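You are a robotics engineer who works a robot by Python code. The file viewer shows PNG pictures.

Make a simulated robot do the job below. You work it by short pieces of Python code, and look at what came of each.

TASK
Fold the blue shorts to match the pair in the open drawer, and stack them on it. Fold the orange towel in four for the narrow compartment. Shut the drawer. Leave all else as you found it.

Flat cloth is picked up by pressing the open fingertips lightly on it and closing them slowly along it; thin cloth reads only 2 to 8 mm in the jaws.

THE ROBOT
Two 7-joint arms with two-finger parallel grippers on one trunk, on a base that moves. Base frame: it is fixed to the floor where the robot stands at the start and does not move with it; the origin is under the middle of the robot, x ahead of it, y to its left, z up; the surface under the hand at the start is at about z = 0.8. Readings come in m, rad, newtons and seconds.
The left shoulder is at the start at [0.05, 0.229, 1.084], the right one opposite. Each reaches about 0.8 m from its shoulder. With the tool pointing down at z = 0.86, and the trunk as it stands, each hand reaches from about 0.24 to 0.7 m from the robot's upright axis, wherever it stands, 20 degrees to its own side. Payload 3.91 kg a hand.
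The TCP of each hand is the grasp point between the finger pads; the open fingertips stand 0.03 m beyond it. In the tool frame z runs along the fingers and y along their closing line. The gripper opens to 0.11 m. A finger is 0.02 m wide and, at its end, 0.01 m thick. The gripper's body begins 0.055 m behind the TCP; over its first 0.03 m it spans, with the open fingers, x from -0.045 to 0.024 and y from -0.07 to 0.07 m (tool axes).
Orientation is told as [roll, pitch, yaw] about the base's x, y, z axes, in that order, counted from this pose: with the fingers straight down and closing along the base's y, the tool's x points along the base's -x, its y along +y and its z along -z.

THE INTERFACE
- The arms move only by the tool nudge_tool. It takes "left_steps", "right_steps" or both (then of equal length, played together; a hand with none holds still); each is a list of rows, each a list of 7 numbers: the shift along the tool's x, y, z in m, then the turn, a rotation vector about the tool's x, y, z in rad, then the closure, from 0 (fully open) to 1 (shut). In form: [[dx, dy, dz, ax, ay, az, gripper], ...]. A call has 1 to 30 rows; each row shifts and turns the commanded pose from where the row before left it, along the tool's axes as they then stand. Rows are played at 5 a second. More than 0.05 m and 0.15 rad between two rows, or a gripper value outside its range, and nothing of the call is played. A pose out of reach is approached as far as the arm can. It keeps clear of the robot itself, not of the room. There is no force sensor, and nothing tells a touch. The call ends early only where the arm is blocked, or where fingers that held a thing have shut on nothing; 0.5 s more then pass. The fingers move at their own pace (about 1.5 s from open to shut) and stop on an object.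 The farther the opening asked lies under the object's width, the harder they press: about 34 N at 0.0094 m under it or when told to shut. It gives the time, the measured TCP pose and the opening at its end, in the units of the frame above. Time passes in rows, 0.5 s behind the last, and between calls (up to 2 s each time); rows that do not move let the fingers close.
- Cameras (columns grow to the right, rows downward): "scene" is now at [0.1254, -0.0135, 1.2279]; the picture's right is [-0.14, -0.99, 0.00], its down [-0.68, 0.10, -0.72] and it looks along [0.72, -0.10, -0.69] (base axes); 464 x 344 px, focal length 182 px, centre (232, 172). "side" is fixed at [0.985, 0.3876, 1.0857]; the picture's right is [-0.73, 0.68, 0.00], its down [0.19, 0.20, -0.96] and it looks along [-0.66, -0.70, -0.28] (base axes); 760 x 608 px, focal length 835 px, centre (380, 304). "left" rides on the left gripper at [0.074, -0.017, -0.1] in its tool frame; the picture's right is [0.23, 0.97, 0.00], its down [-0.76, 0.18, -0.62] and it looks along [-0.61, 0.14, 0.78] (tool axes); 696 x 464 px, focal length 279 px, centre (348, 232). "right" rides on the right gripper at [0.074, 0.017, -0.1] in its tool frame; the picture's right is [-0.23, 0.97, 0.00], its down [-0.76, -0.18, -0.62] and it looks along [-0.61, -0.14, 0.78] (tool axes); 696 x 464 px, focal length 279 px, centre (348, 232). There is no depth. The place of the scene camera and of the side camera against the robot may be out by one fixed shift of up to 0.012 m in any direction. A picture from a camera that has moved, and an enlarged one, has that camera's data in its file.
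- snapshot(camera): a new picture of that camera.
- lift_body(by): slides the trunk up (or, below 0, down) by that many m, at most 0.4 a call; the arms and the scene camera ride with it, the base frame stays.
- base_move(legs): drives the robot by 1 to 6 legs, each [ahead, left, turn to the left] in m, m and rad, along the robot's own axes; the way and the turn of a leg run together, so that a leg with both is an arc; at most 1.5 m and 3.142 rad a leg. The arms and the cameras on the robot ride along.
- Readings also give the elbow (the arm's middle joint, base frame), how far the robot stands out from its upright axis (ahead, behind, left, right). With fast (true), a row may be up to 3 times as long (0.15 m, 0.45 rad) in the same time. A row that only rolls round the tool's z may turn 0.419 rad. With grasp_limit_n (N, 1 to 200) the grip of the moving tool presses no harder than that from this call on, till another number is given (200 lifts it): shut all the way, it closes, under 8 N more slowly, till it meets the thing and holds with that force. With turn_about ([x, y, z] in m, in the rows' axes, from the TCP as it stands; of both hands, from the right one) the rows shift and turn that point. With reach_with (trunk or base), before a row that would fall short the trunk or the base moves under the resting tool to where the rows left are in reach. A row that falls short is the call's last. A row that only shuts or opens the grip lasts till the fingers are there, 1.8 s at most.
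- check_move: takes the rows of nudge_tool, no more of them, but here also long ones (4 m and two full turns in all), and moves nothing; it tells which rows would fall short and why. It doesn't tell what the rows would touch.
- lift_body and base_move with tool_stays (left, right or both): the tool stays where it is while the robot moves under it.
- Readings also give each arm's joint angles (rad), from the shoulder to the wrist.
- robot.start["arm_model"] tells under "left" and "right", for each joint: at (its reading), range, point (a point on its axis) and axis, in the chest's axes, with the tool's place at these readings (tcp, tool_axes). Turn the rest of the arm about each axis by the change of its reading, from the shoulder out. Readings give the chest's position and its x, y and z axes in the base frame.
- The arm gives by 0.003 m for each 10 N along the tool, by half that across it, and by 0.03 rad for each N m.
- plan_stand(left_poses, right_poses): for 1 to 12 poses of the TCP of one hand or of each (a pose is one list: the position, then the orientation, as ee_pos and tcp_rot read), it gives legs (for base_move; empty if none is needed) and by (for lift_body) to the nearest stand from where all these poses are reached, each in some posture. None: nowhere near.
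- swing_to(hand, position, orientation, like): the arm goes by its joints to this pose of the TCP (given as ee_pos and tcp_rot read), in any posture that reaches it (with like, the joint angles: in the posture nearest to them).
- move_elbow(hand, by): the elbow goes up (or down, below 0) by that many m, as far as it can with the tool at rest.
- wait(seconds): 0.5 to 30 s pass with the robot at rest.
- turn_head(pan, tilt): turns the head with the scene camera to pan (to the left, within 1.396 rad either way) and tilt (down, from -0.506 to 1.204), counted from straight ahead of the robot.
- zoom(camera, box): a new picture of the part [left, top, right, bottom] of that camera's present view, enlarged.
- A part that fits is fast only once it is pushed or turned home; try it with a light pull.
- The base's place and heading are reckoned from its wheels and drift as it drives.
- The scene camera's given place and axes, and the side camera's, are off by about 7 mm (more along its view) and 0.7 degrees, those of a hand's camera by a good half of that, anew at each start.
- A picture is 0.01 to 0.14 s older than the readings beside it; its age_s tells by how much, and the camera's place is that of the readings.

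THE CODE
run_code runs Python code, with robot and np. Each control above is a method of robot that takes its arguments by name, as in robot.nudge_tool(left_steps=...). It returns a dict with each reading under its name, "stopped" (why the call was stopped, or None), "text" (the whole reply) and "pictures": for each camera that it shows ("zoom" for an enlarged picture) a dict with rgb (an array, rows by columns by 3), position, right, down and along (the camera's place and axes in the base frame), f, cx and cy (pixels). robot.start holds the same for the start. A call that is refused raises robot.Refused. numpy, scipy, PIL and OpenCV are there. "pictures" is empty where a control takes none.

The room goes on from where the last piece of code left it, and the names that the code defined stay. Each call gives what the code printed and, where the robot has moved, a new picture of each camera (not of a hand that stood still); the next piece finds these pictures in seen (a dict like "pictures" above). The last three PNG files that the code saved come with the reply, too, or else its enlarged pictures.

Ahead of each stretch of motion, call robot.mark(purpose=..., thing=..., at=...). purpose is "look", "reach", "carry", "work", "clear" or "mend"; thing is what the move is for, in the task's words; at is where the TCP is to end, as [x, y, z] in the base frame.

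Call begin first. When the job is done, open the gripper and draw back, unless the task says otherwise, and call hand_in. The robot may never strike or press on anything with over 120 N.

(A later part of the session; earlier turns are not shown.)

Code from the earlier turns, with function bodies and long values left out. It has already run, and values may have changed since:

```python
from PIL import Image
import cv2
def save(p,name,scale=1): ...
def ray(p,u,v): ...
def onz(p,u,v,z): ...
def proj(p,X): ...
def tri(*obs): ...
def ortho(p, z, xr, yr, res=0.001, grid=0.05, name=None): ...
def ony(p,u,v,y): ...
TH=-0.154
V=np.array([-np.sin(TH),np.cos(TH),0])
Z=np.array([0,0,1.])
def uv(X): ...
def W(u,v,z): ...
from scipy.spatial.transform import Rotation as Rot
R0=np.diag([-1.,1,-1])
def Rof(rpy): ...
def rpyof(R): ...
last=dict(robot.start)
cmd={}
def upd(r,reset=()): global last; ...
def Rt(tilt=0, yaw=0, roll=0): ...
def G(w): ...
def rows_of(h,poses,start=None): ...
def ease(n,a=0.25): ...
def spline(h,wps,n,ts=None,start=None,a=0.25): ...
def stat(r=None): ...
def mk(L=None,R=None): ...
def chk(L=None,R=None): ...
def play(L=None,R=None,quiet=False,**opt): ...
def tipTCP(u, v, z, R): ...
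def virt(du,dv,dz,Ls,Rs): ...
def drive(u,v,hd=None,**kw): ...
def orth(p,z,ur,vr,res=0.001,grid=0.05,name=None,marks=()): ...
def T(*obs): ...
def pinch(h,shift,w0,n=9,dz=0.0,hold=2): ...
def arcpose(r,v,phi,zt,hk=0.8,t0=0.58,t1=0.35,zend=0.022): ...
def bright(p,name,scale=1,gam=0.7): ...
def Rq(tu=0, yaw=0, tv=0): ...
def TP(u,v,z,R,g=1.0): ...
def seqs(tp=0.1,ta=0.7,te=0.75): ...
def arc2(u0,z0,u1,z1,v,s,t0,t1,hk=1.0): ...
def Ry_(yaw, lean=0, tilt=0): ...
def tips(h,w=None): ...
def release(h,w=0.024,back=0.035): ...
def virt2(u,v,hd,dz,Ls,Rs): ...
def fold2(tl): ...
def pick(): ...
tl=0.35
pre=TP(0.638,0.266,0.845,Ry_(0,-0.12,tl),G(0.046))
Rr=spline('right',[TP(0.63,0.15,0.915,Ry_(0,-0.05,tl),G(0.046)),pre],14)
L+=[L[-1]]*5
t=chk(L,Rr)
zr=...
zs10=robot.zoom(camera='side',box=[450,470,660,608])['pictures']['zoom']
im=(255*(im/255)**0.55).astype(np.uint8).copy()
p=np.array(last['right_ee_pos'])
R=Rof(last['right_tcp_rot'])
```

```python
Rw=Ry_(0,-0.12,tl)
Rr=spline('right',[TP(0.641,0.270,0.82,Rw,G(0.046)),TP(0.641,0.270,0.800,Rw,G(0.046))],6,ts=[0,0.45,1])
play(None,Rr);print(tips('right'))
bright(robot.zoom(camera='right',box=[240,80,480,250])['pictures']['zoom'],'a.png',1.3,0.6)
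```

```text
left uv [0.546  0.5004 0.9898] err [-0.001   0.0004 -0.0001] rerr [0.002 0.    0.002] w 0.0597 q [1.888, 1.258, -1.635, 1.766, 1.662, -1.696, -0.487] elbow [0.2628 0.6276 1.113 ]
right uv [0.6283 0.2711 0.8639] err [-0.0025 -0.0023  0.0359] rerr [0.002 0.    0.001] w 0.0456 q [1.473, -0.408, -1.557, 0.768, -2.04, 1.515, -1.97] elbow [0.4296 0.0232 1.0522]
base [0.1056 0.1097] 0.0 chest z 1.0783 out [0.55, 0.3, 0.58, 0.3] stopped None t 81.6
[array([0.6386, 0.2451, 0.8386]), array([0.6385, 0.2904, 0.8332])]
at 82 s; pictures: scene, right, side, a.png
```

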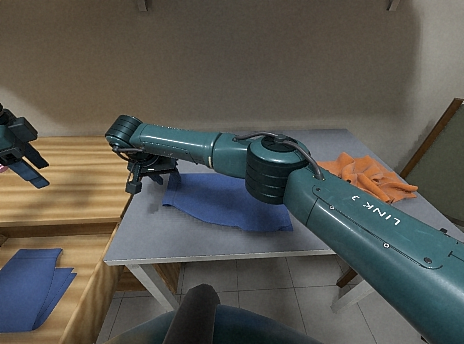

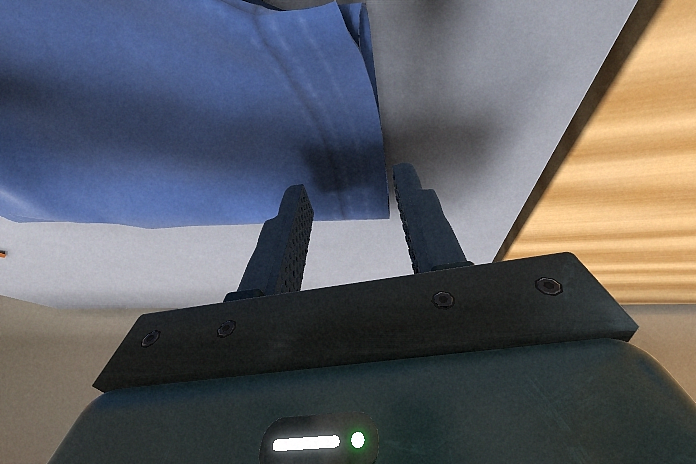

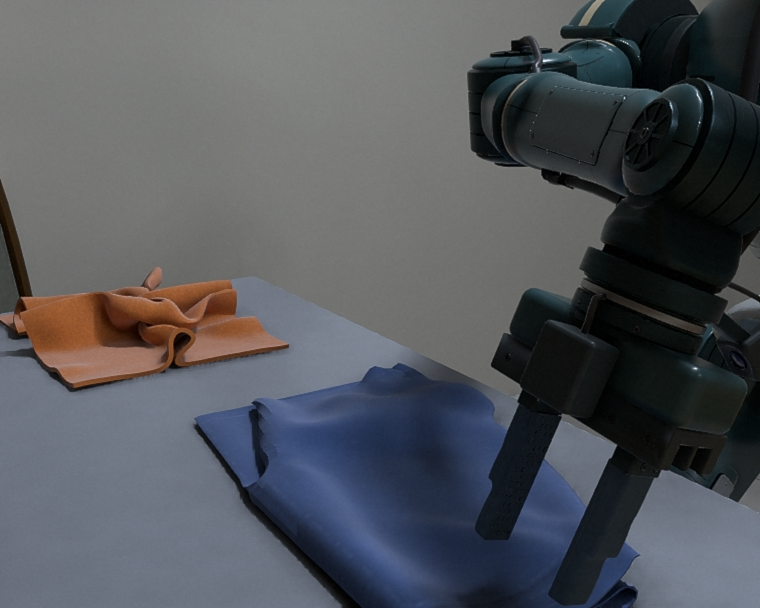

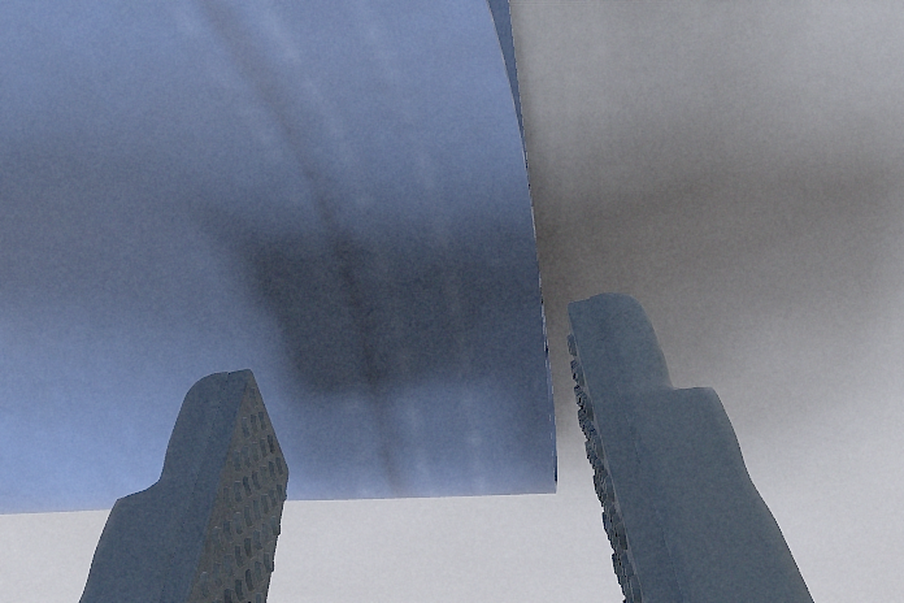

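```python
print(last['text'][:600])
upd(last,('right',))
def play(L=None,R=None,quiet=False,**opt):
    r=robot.nudge_tool(**mk(L,R),**opt)
    if L is not None: cmd['left']=L[-1]
    if R is not None: cmd['right']=R[-1]
    upd(r)
    bad=[h for h in ('left','right') if np.linalg.norm(np.array(r[h+'_ee_pos'])-cmd[h][0])>0.01]
    if r['stopped'] or bad or not r['text'].startswith('clock'): print('NOTE',r['stopped'],bad,r['text'].split('clock')[0],r['text'][-300:])
    if not quiet or bad: stat(r)
    if bad: upd(r,bad); r['bad']=True
    return r
for tl in (0.45,0.52):
    Rw=Ry_(0,-0.12,tl)
    Rr=spline('right',[TP(0.643,0.270,0.822,Rw,G(0.046)),TP(0.643,0.270,0.801,Rw,G(0.046))],6,ts=[0,0.5,1])
    chk(None,Rr)
```

```text
clock: 81.6
left_ee_pos: [0.6163, 0.4107, 0.9898]
left_tcp_rot: [0.085, -0.052, -1.154]
left_width: 0.0597
left_joint angles: [1.888, 1.258, -1.635, 1.766, 1.662, -1.696, -0.487]
left_elbow: [0.356, 0.5799, 1.113]
right_ee_pos: [0.6624, 0.1715, 0.8639]
right_tcp_rot: [-0.126, -0.347, -0.11]
right_width: 0.0456
right_joint angles: [1.473, -0.408, -1.557, 0.768, -2.04, 1.515, -1.97]
right_elbow: [0.4281, -0.043, 1.0522]
right hand out of reach, approached as far as the arm can: row 2 (row 2: joint 2 at its end (1 is at the shoulder); short by 0.008 m and 0.0 rad)
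right joints allow a turn about 
right_steps 6 max step 0.0087 0.05
every row is in reach
right_steps 6 max step 0.0086 0.084
every row is in reach
at 82 s; pictures: scene, side
```

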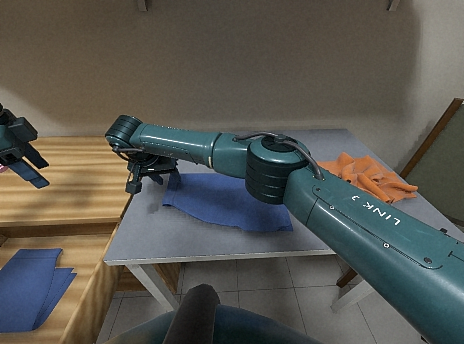

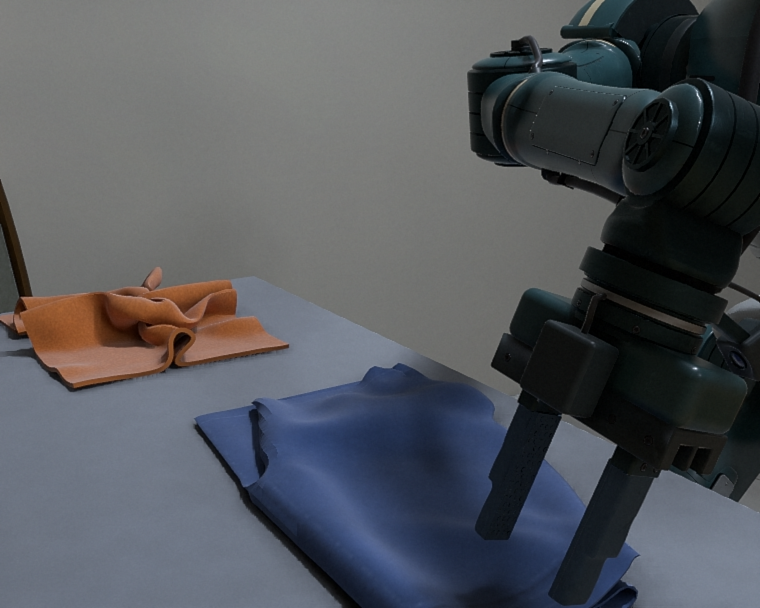

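```python
tl=0.5;Rw=Ry_(0,-0.12,tl)
Rr=spline('right',[TP(0.644,0.270,0.812,Rw,G(0.046))],5)
r=play(None,Rr)
e=np.array(r['right_ee_pos'])-cmd['right'][0]
if np.linalg.norm(e)>0.003: upd(r,('right',))
Rr=spline('right',[TP(0.644,0.270,0.8015,Rw,G(0.046))],3)
play(None,Rr);print(tips('right'))
bright(robot.zoom(camera='right',box=[240,80,480,250])['pictures']['zoom'],'a.png',1.3,0.6)
```

```text
left uv [0.5458 0.5004 0.9896] err [-0.0012  0.0004 -0.0003] rerr [0.002 0.    0.002] w 0.0597 q [1.888, 1.258, -1.637, 1.766, 1.662, -1.696, -0.485] elbow [0.2628 0.6276 1.113 ]
right uv [0.6298 0.2739 0.8375] err [ 0.0002  0.0007 -0.0006] rerr [0.002 0.004 0.   ] w 0.0456 q [1.433, -0.38, -1.662, 0.878, -2.157, 1.431, -1.838] elbow [0.4318 0.0153 1.038 ]
base [0.1056 0.1097] 0.0 chest z 1.0782 out [0.55, 0.3, 0.58, 0.3] stopped None t 82.9
left uv [0.5453 0.5001 0.99  ] err [-0.0017  0.0001  0.0001] rerr [0.002 0.    0.002] w 0.0597 q [1.887, 1.258, -1.637, 1.766, 1.662, -1.696, -0.485] elbow [0.2628 0.6276 1.113 ]
right uv [0.6297 0.2741 0.8303] err [0.0001 0.001  0.0027] rerr [ 0.003 -0.001  0.001] w 0.0452 q [1.419, -0.382, -1.674, 0.874, -2.168, 1.417, -1.831] elbow [0.4308 0.0153 1.034 ]
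base [0.1056 0.1097] 0.0 chest z 1.0784 out [0.55, 0.3, 0.58, 0.3] stopped None t 83.9
[array([0.6441, 0.2486, 0.8068]), array([0.6441, 0.2935, 0.8015])]
at 84 s; pictures: scene, right, side, a.png
```

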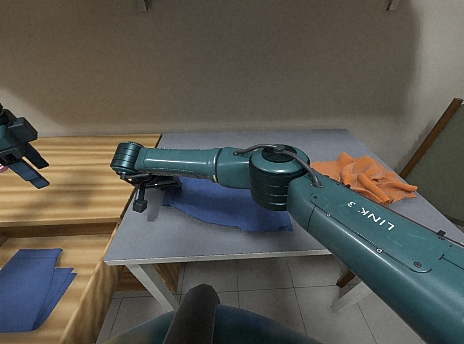

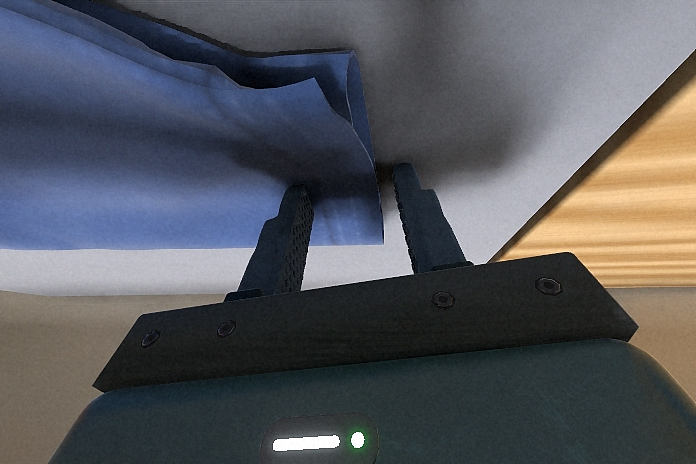

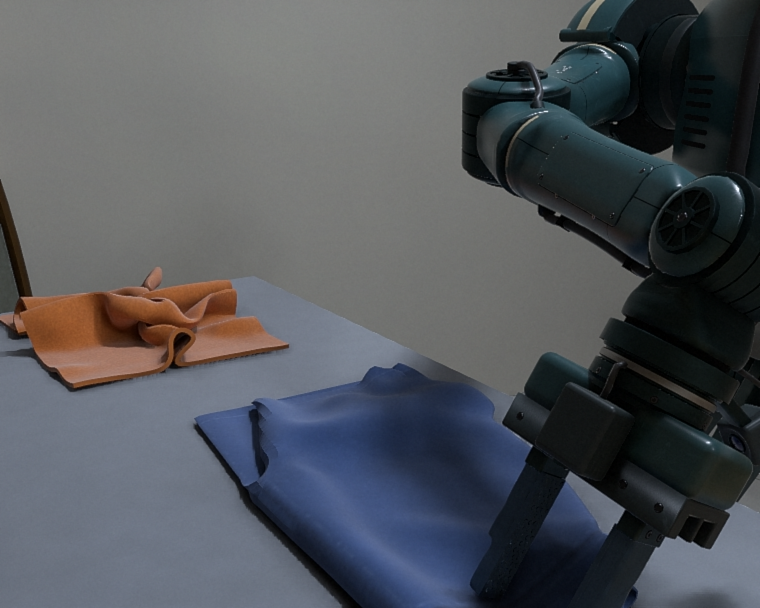

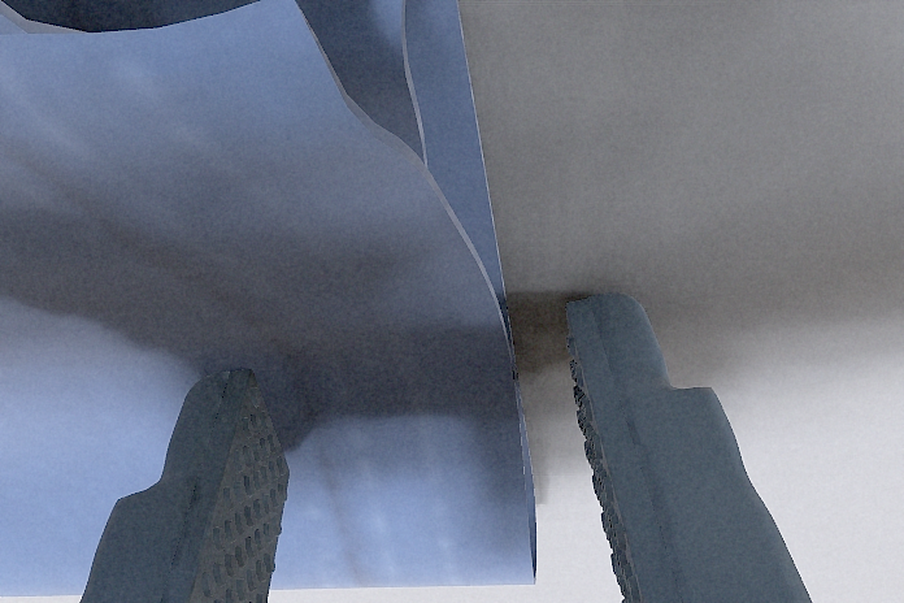

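```python
def pose_corner(R,w,u,v_in,z_out,sgn=1,g=None,sx=0.01):
    # outer finger is on tool side sgn*y; its lowest corner at z_out; inner pad's corner at (u,v_in)
    co=R@np.array([sx,sgn*(w/2+0.005),0.03]);ci=R@np.array([sx,-sgn*w/2,0.03])
    cu=uv(ci);p=W(u-cu[0],v_in-cu[1],z_out-co[2])
    return (p,R,G(w) if g is None else g)
p,R,g=cmd['right']
ci=uv(p+R@np.array([0.01,-0.023,0.03]));co=uv(p+R@np.array([0.01,0.028,0.03]));print(ci,co)
ws=[0.041,0.036,0.031,0.026,0.021,0.016,0.012]
Rr=[]
for i,w in enumerate(ws):
    ln=min(0.29,max(0.12,np.arcsin(0.0058/(w+0.005))));tt=0.5+0.08*(ln-0.12)/0.17
    Rr.append(pose_corner(Ry_(0,-ln,tt),w,ci[0],ci[1],co[2]+0.0005))
Rr+=[(Rr[-1][0],Rr[-1][1],G(0.006)),(Rr[-1][0],Rr[-1][1],1.0),(Rr[-1][0],Rr[-1][1],1.0)]
t=chk(None,Rr)
if 'every row' in t:
    robot.mark(purpose='work',thing='pinch the waistband of the blue shorts',at=list(Rr[-1][0]))
    play(None,Rr)
    bright(robot.zoom(camera='right',box=[240,80,480,250])['pictures']['zoom'],'a.png',1.3,0.6)
```

```text
[0.6352 0.2466 0.7995] [0.6352 0.2972 0.7934]
right_steps 10 max step 0.0023 0.061
every row is in reach
left uv [0.5449 0.5004 0.99  ] err [-0.0021  0.0004  0.0001] rerr [ 0.003 -0.002  0.002] w 0.0597 q [1.929, 1.255, -1.679, 1.765, 1.674, -1.691, -0.487] elbow [0.2629 0.6278 1.114 ]
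right uv [0.6258 0.2639 0.8311] err [-0.0013  0.0028  0.0048] rerr [ 0.017 -0.009  0.004] w 0.0061 q [1.318, -0.41, -1.562, 0.88, -2.452, 1.585, -1.913] elbow [0.4226 0.023  1.0072]
base [0.1056 0.1097] 0.0 chest z 1.076 out [0.55, 0.3, 0.58, 0.3] stopped None t 86.9
at 87 s; pictures: scene, right, side, a.png
```

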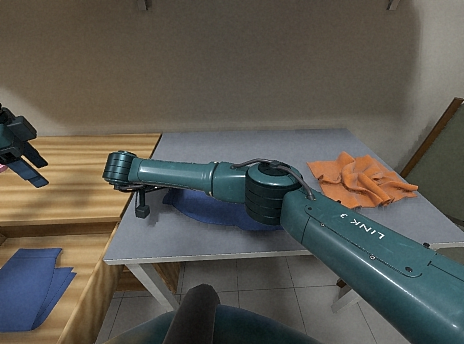

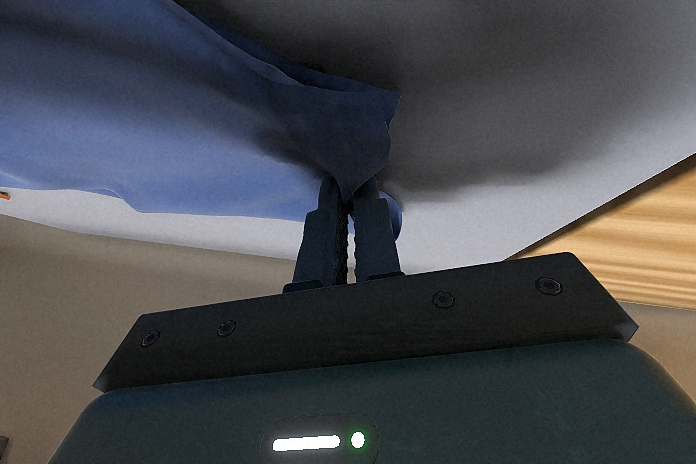

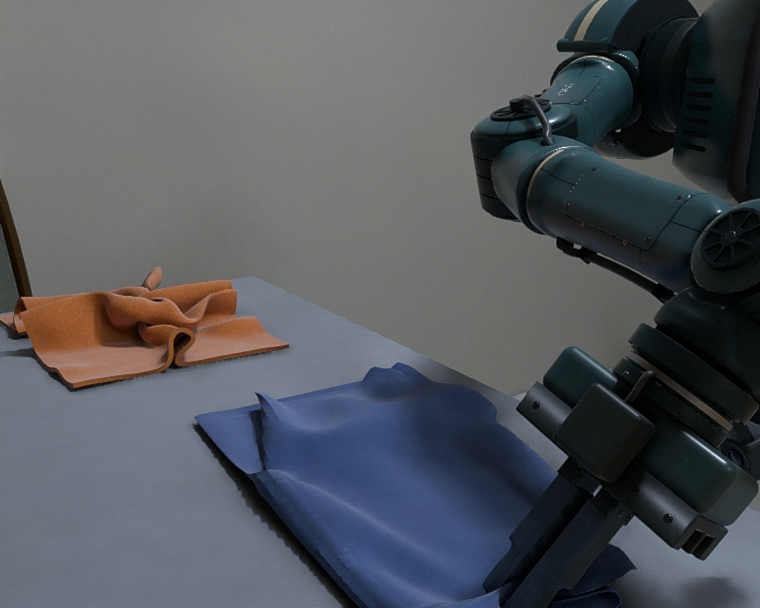

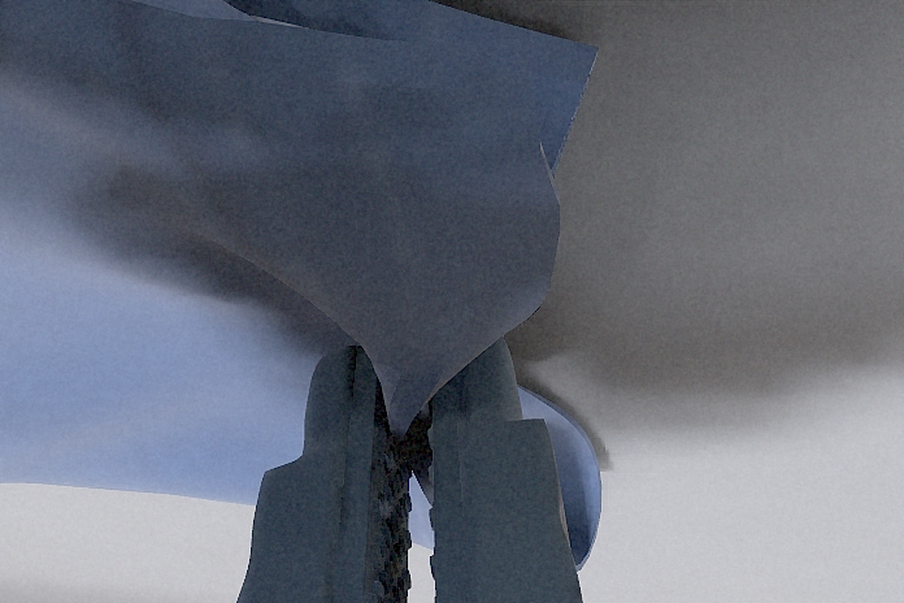

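```python
VC=0.085
def f2(phi,r=0.168,hk=0.92):
    s=phi/np.pi
    ln=np.interp(s,[0,0.2,0.5,0.8,1],[-0.29,-0.05,0.4,0.75,0.78]);tt=np.interp(s,[0,0.4,1],[0.58,0.5,0.45])
    return TP(0.644,VC+r*np.cos(phi),0.803+hk*r*np.sin(phi)+0.024*s,Ry_(0,ln,tt))
Rr=[f2(p) for p in ease(9)*0.28*np.pi]
t=chk(None,Rr)
if 'every row' in t:
    robot.mark(purpose='work',thing='fold the blue shorts waist to hem',at=list(f2(np.pi)[0]))
    play(None,Rr)
    bright(robot.zoom(camera='side',box=[380,300,760,608])['pictures']['zoom'],'a.png',1.3,0.55)
```

```text
right_steps 9 max step 0.0207 0.056
every row is in reach
left uv [0.5457 0.5004 0.9897] err [-0.0013  0.0004 -0.0002] rerr [0.002 0.    0.002] w 0.0597 q [1.929, 1.255, -1.679, 1.763, 1.674, -1.691, -0.487] elbow [0.2629 0.6278 1.114 ]
right uv [0.6298 0.1888 0.9529] err [ 0.0008 -0.0014 -0.0018] rerr [0.011 0.    0.001] w 0.0049 q [1.412, 0.014, -1.244, 1.452, -2.274, 1.67, -1.841] elbow [ 0.4614 -0.1035  1.0329]
base [0.1056 0.1097] 0.0 chest z 1.0756 out [0.55, 0.3, 0.58, 0.3] stopped None t 89.1
at 89 s; pictures: scene, right, side, a.png
```

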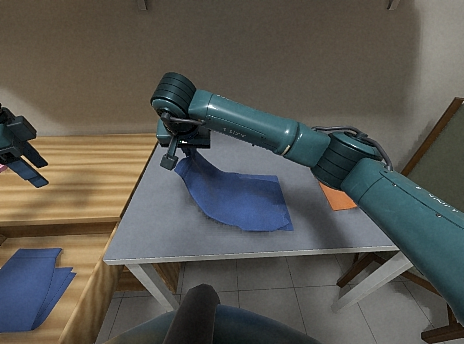

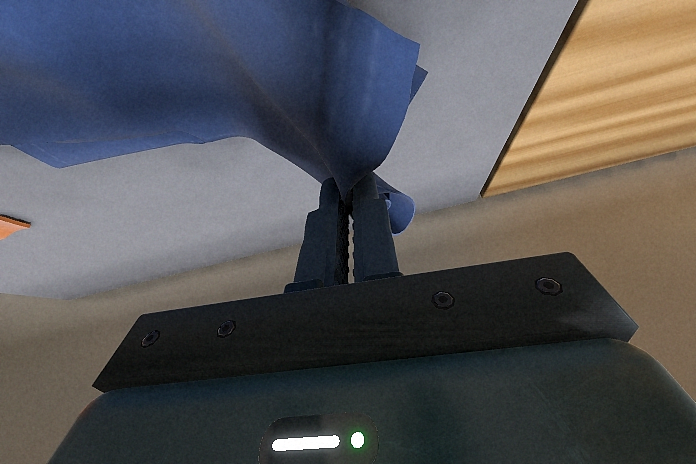

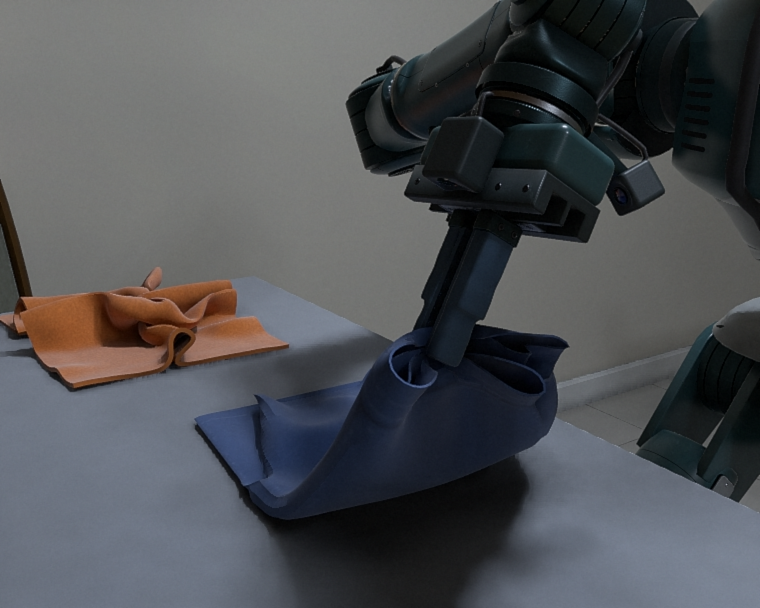

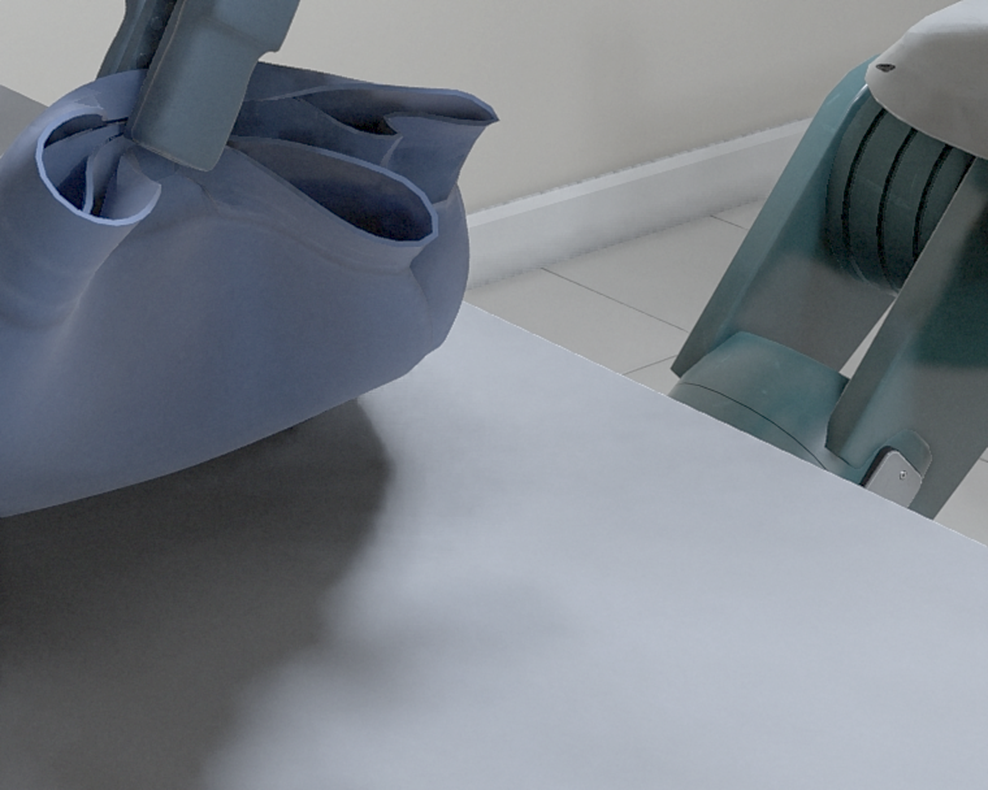

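```python
ss=0.28+0.72*ease(20,0.22)
Rr=[f2(s*np.pi,r=0.168+0.012*np.clip((s-0.4)/0.6,0,1),hk=0.92) for s in ss]
t=chk(None,Rr)
if 'every row' in t:
    play(None,Rr)
    bright(robot.zoom(camera='side',box=[150,280,580,580])['pictures']['zoom'],'a.png',1.3,0.55)
    z11=robot.zoom(camera='scene',box=[190,145,330,250])['pictures']['zoom'];bright(z11,'b.png',2)
```

```text
right_steps 20 max step 0.0243 0.064
every row is in reach
left uv [0.5457 0.5003 0.9897] err [-0.0013  0.0003 -0.0002] rerr [0.002 0.    0.002] w 0.0597 q [1.93, 1.255, -1.677, 1.763, 1.674, -1.693, -0.487] elbow [0.2629 0.6278 1.114 ]
right uv [ 0.631  -0.1146  0.8405] err [ 0.0001 -0.0006 -0.0057] rerr [ 0.012  0.004 -0.006] w 0.0049 q [0.606, 0.939, -0.625, 1.73, -1.613, 0.948, -2.564] elbow [ 0.2777 -0.3616  0.9259]
base [0.1056 0.1097] 0.0 chest z 1.0752 out [0.55, 0.3, 0.58, 0.55] stopped None t 93.5
at 94 s; pictures: scene, right, side, a.png, b.png
```

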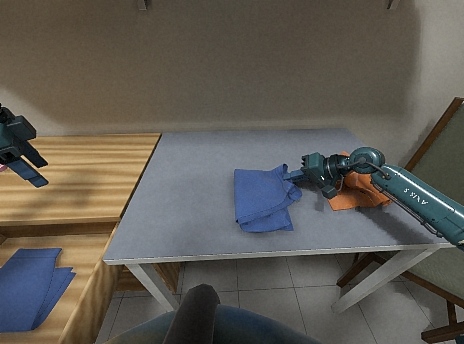

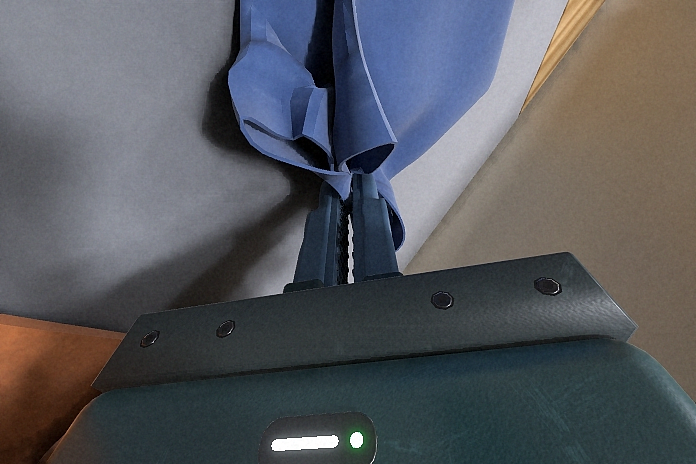

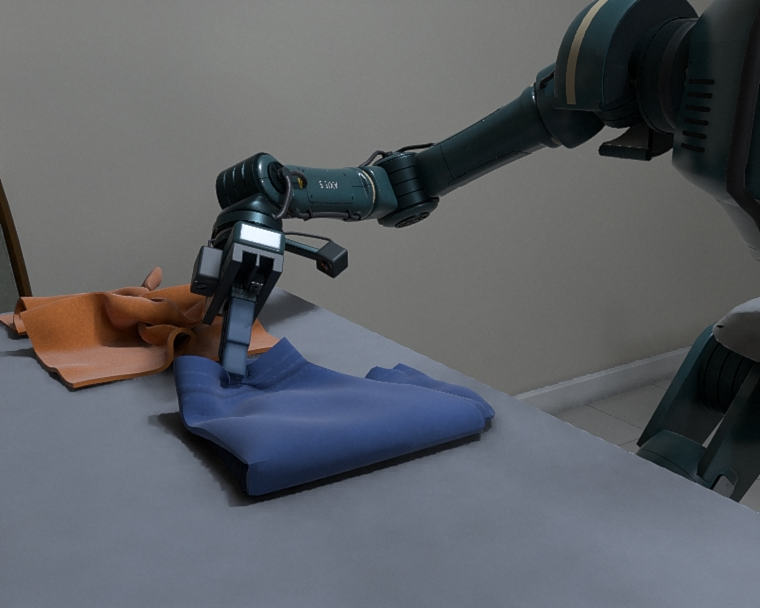

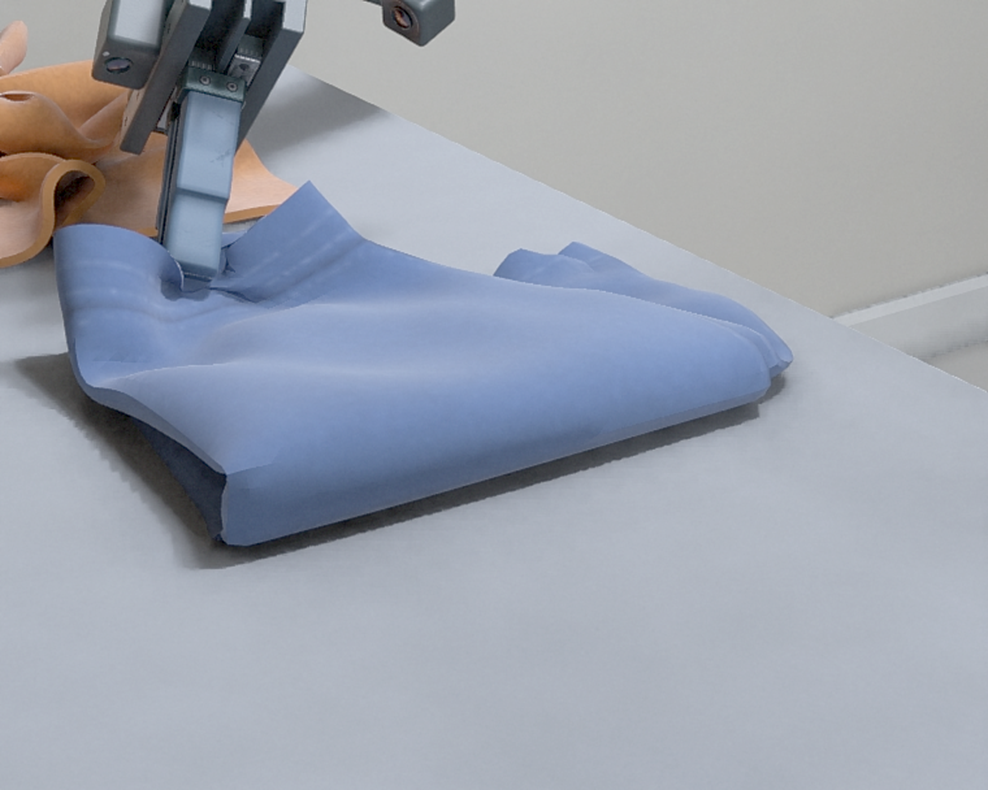

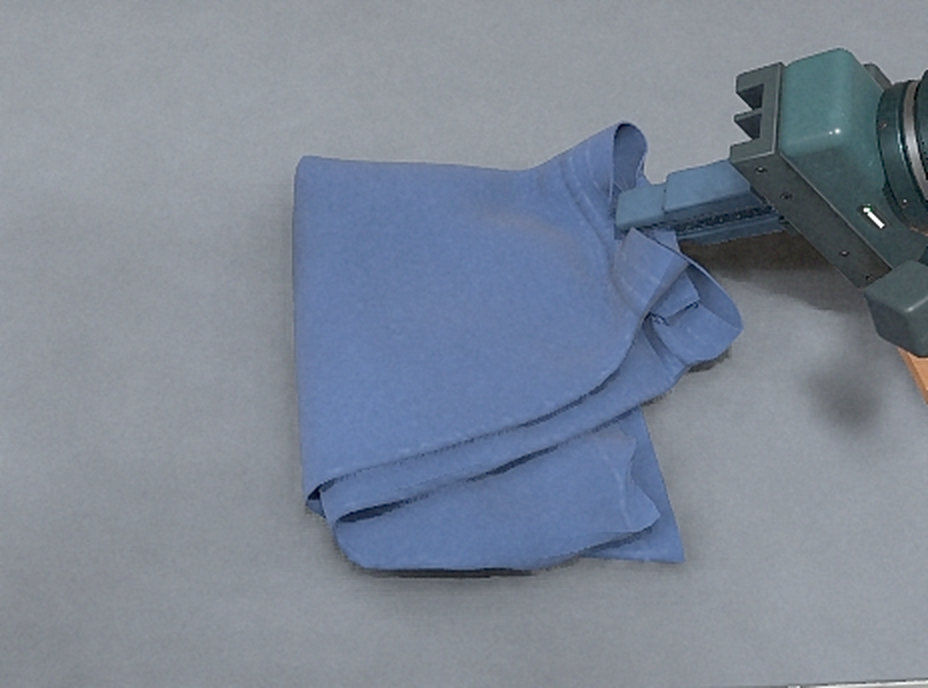

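```python
upd(last,('right','left'))
p,R,g=cmd['right']
Rr=[(p+0.001*Z-0.003*V,R,G(0.016)),(p+0.002*Z-0.008*V,R,G(0.026))]
Rr+=[(Rr[-1][0]-0.03*s*V+0.012*s*Z,R,G(0.026)) for s in (0.25,0.6,1.0)]
Rr+=spline('right',[TP(0.62,-0.14,0.88,Ry_(-0.15,0.5,0.35),G(0.04)),TP(0.56,-0.13,0.96,Rq(0.15,-0.7,0.1),G(0.06))],11,start=Rr[-1],a=0.15)
t=chk(None,Rr)
if 'every row' in t:
    robot.mark(purpose='clear',thing='the blue shorts',at=list(Rr[-1][0]))
    play(None,Rr)
    bright(robot.zoom(camera='side',box=[130,290,530,550])['pictures']['zoom'],'a.png',1.3,0.55)
    z11=robot.zoom(camera='scene',box=[210,150,330,245])['pictures']['zoom'];bright(z11,'b.png',2)
    im=orth(z11,0.82,(0.42,0.78),(-0.18,0.18),0.0005);Image.fromarray((255*(im/255)**0.7).astype(np.uint8)).save('c.png')
```

```text
right_steps 16 max step 0.0167 0.116
every row is in reach
left uv [0.5456 0.5003 0.9895] err [-0.0001 -0.     -0.0002] rerr [0. 0. 0.] w 0.0597 q [1.93, 1.255, -1.677, 1.763, 1.674, -1.693, -0.487] elbow [0.2628 0.6276 1.1129]
right uv [ 0.5556 -0.1333  0.9892] err [ 0.0001 -0.0003 -0.0003] rerr [ 0.001 -0.003  0.005] w 0.0593 q [1.307, 0.909, -0.894, 1.901, -1.642, 1.888, -1.545] elbow [ 0.3537 -0.3539  1.0341]
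base [0.1056 0.1097] 0.0 chest z 1.0748 out [0.5, 0.3, 0.58, 0.54] stopped None t 97.3
at 97 s; pictures: scene, right, side, a.png, b.png, c.png
```

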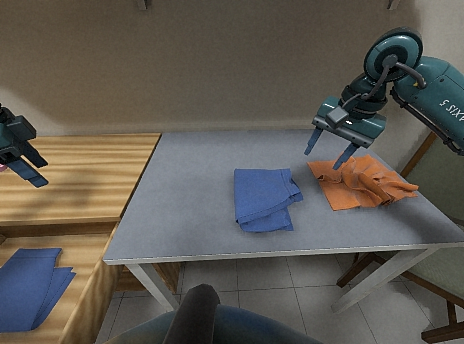

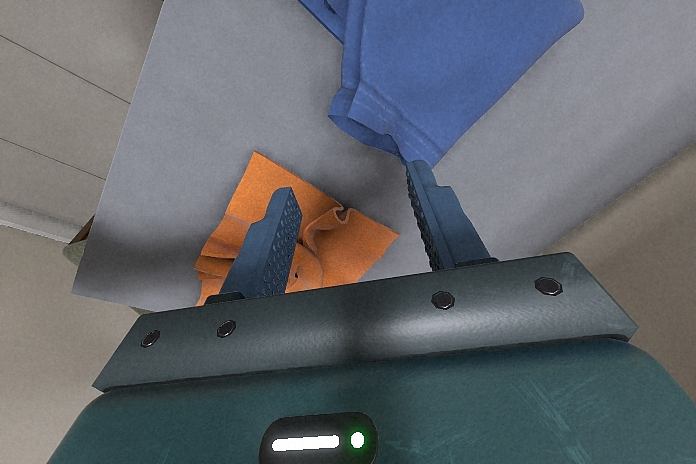

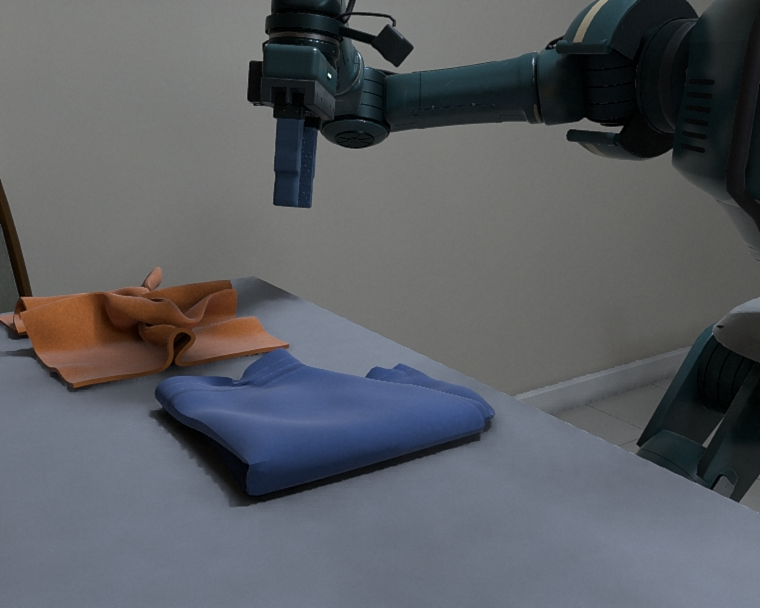

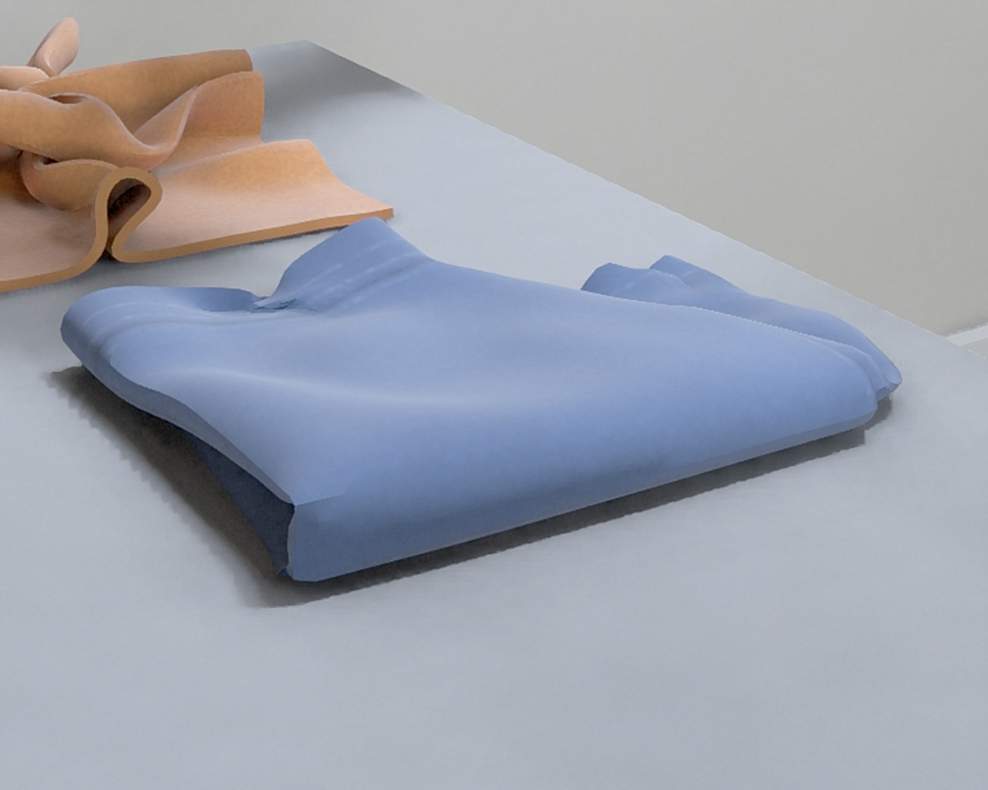

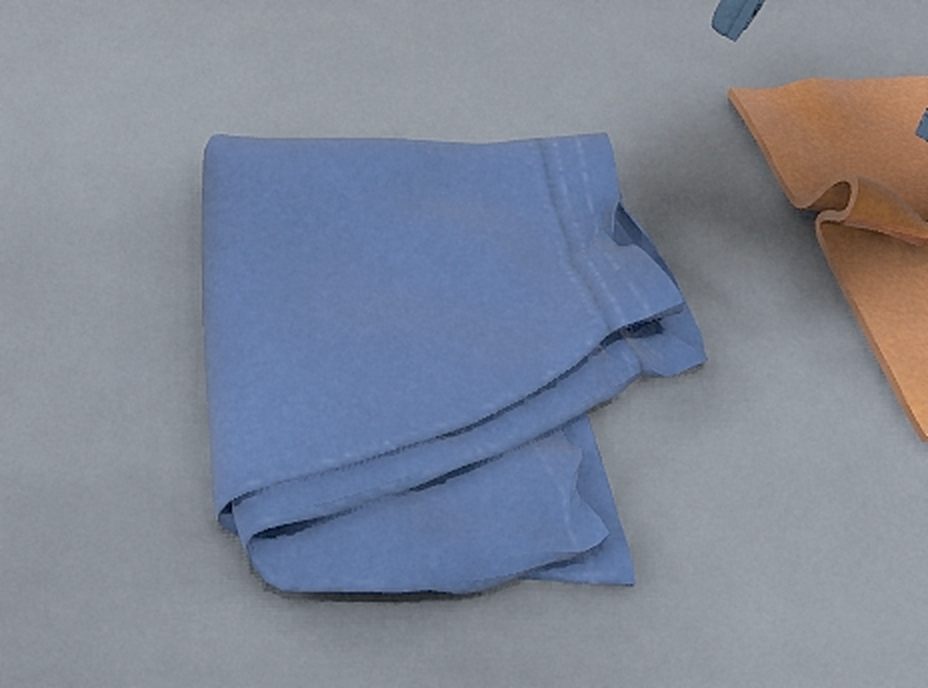

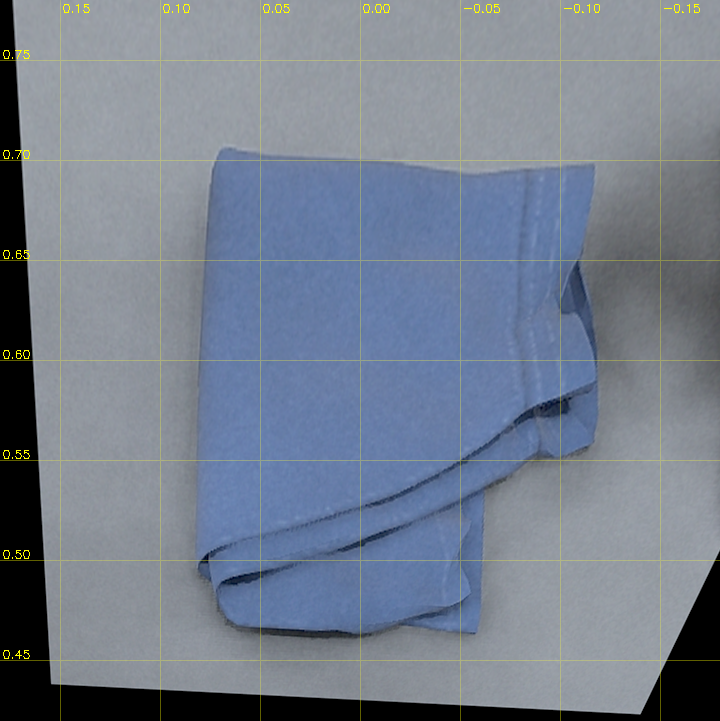

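```python
def Rg(az=0,lean=0,tilt=0,yaw=-np.pi):
    return Rot.from_euler('z',TH+az).as_matrix()@Rot.from_euler('x',lean).as_matrix()@Rot.from_euler('y',-tilt).as_matrix()@Rot.from_euler('z',yaw).as_matrix()@R0
w0=0.052
preL=TP(0.675,0.072,0.86,Rg(0,-0.25,0.0),G(w0));preR=TP(0.532,0.072,0.86,Rg(0,-0.25,0.27),G(w0))
L=spline('left',[TP(0.63,0.30,0.95,Rg(0,-0.12,0.05,-2.05),G(0.056)),preL],24,a=0.2)
Rr=spline('right',[TP(0.53,-0.03,0.93,Rg(0,-0.08,0.22,-1.9),G(0.056)),preR],22,a=0.2);Rr+=[Rr[-1]]*2
t=chk(L,Rr)
print(robot.check_move(**mk([preL,(preL[0]-0.055*Z,Rg(0,-0.42,0.0),0)],[preR,(preR[0]-0.055*Z,Rg(0,-0.42,0.27),0)]))['text'])
```

```text
left_steps 24 max step 0.0248 0.105
right_steps 24 max step 0.0142 0.129
every row is in reach
every row is in reach
at 97 s; pictures: scene, side
```

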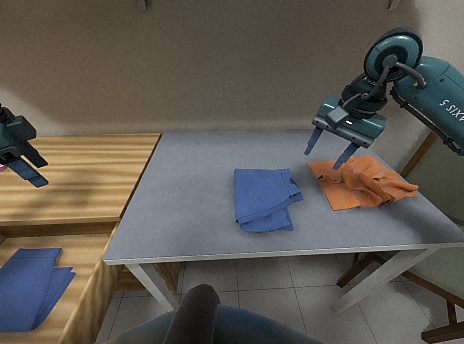

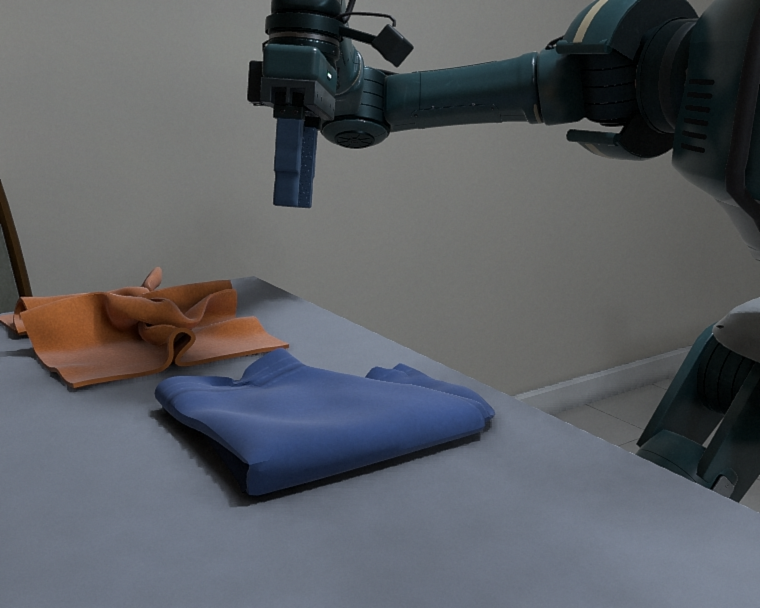

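```python
robot.mark(purpose='reach',thing='the folded edge of the blue shorts',at=list(preR[0]))
play(L,Rr)
az=np.pi/2
def pair(uc,vc,z,az,lean,tR=0.27,tL=0.0,d=0.143,g=1.0):
    a=np.array([np.cos(az),np.sin(az)])*d/2
    return TP(uc+a[0],vc+a[1],z+0.003,Rg(az,lean,tL),g),TP(uc-a[0],vc-a[1],z,Rg(az,lean,tR),g)
seq=[pair(0.42,0.68,1.02,az*0.5,-0.2),pair(0.42,0.68,1.02,az,-0.2),pair(0.47,0.68,0.86,az,-0.55),pair(0.40,0.68,0.75,az,-0.5),pair(0.36,0.68,0.68,az,-0.42)]
for st in ((-0.17,0.68,0,-0.15),(-0.17,0.68,0,-0.10),(-0.15,0.68,0,-0.10)):
    print(st,virt2(*st,[s[0] for s in seq[2:]],[s[1] for s in seq[2:]])[:300])
```

```text
left uv [0.6739 0.0786 0.8897] err [-0.0011 -0.0008  0.0006] rerr [ 0.     0.002 -0.004] w 0.054 q [1.566, 0.07, -1.56, 0.937, 1.726, -1.388, -2.293] elbow [0.4651 0.3414 1.0721]
right uv [0.5234 0.0789 0.8887] err [-0.0006 -0.0002  0.0007] rerr [ 0.004 -0.001  0.004] w 0.0532 q [1.623, 0.251, -1.648, 1.848, -1.81, 1.74, 1.543] elbow [ 0.4596 -0.1766  1.0879]
base [0.1056 0.1097] 0.0 chest z 1.0738 out [0.67, 0.3, 0.3, 0.34] stopped None t 102.4
(-0.17, 0.68, 0, -0.15) every row is in reach
(-0.17, 0.68, 0, -0.1) every row is in reach
(-0.15, 0.68, 0, -0.1) every row is in reach
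at 102 s; pictures: scene, right, left, side
```

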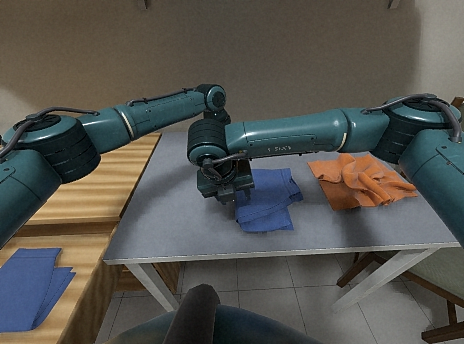

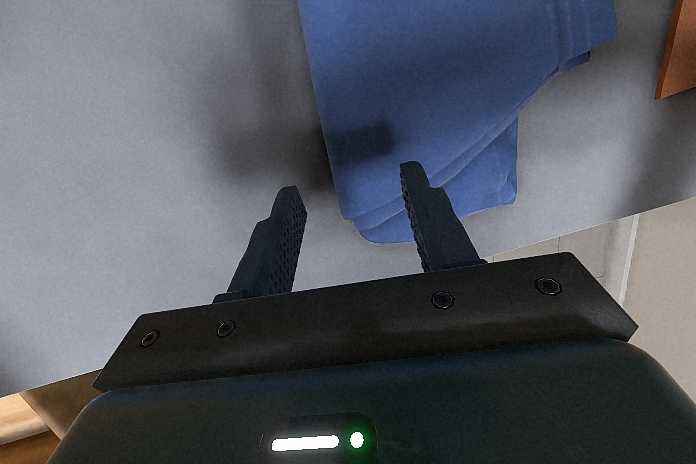

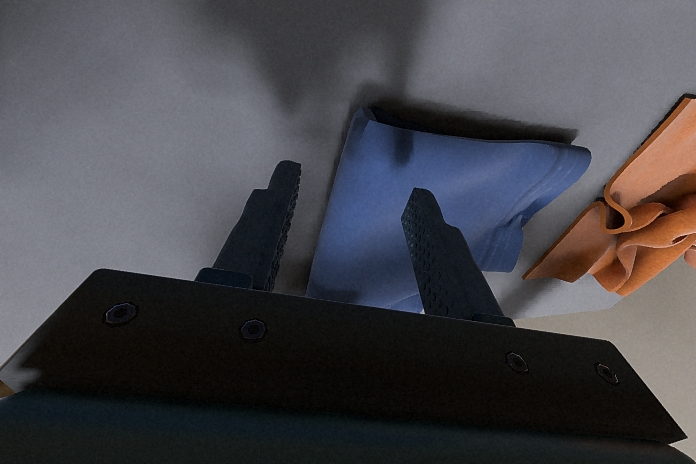

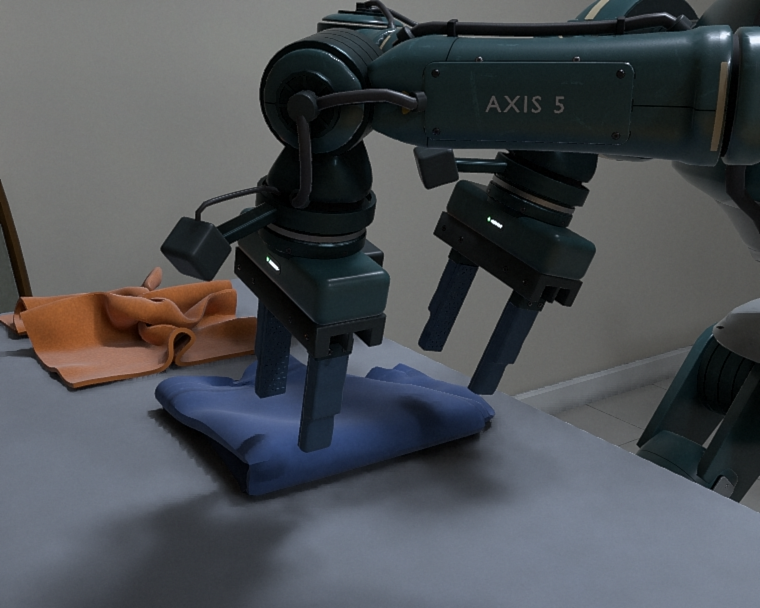

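```python
S12=dict(seen)
print('right',[uv(onz(S12['right'],a,b,0.808)) for a,b in ((299,0),(325,140),(343,216))],tips('right'))
print('left',[uv(onz(S12['left'],a,b,0.814)) for a,b in ((357,110),(333,190),(308,290))],tips('left'))
print('left spine',[uv(onz(S12['left'],a,b,0.827)) for a,b in ((376,122),(450,136))])
zl12=robot.zoom(camera='left',box=[320,80,500,200])['pictures']['zoom'];bright(zl12,'a.png',1.3,0.5)
```

```text
right [array([0.6328, 0.0702, 0.808 ]), array([0.5558, 0.0744, 0.808 ]), array([0.5004, 0.0745, 0.808 ])] [array([0.5313, 0.0977, 0.8542]), array([0.5315, 0.0461, 0.8671])]
left [array([0.703 , 0.0602, 0.814 ]), array([0.6462, 0.0639, 0.814 ]), array([0.5325, 0.0664, 0.814 ])] [array([0.6739, 0.0973, 0.854 ]), array([0.6738, 0.045 , 0.8673])]
left spine [array([0.7018, 0.0517, 0.827 ]), array([ 0.7004, -0.0013,  0.827 ])]
at 102 s; pictures: a.png
```

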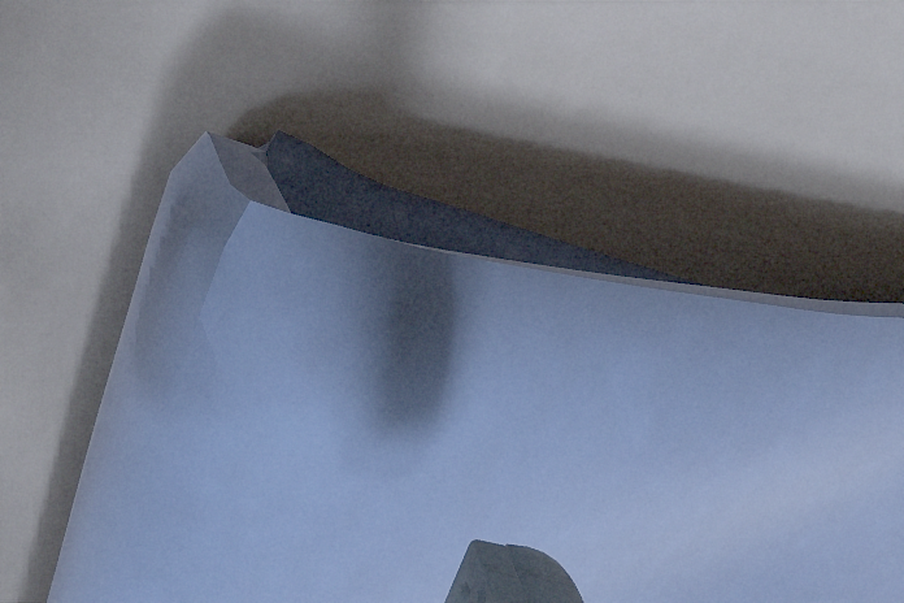

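```python
RL_=Rg(0,-0.25,0.0);RR_=Rg(0,-0.25,0.27)
gl=pose_corner(RL_,w0,0.668,0.027,0.8005,sgn=-1,sx=0.0);gr=pose_corner(RR_,w0,0.529,0.038,0.7955,sgn=-1,sx=-0.01)
upd(last,('left','right'))
L=spline('left',[(gl[0]+0.03*Z,gl[1],gl[2]),gl],8,ts=[0,0.4,1]);Rr=spline('right',[(gr[0]+0.03*Z,gr[1],gr[2]),gr],8,ts=[0,0.4,1])
t=chk(L,Rr)
if 'every row' in t:
    robot.mark(purpose='reach',thing='the folded edge of the blue shorts',at=list(gr[0]))
    play(L,Rr)
    bright(robot.zoom(camera='side',box=[200,340,540,540])['pictures']['zoom'],'a.png',1.3,0.55)
```

```text
left_steps 8 max step 0.0122 0.002
right_steps 8 max step 0.0103 0.003
every row is in reach
left uv [0.6683 0.0597 0.8395] err [0.0003 0.0001 0.0023] rerr [ 0.002 -0.002 -0.002] w 0.0536 q [1.48, 0.016, -1.6, 0.894, 1.682, -1.3, -2.29] elbow [0.4627 0.324  1.0489]
right uv [0.5306 0.0712 0.8362] err [-0.0001  0.0002  0.0024] rerr [-0.003 -0.002 -0.003] w 0.0528 q [1.532, 0.258, -1.735, 1.815, -1.923, 1.66, 1.545] elbow [ 0.4588 -0.1787  1.062 ]
base [0.1056 0.1097] 0.0 chest z 1.0769 out [0.66, 0.3, 0.3, 0.34] stopped None t 104.2
at 104 s; pictures: scene, right, left, side, a.png
```

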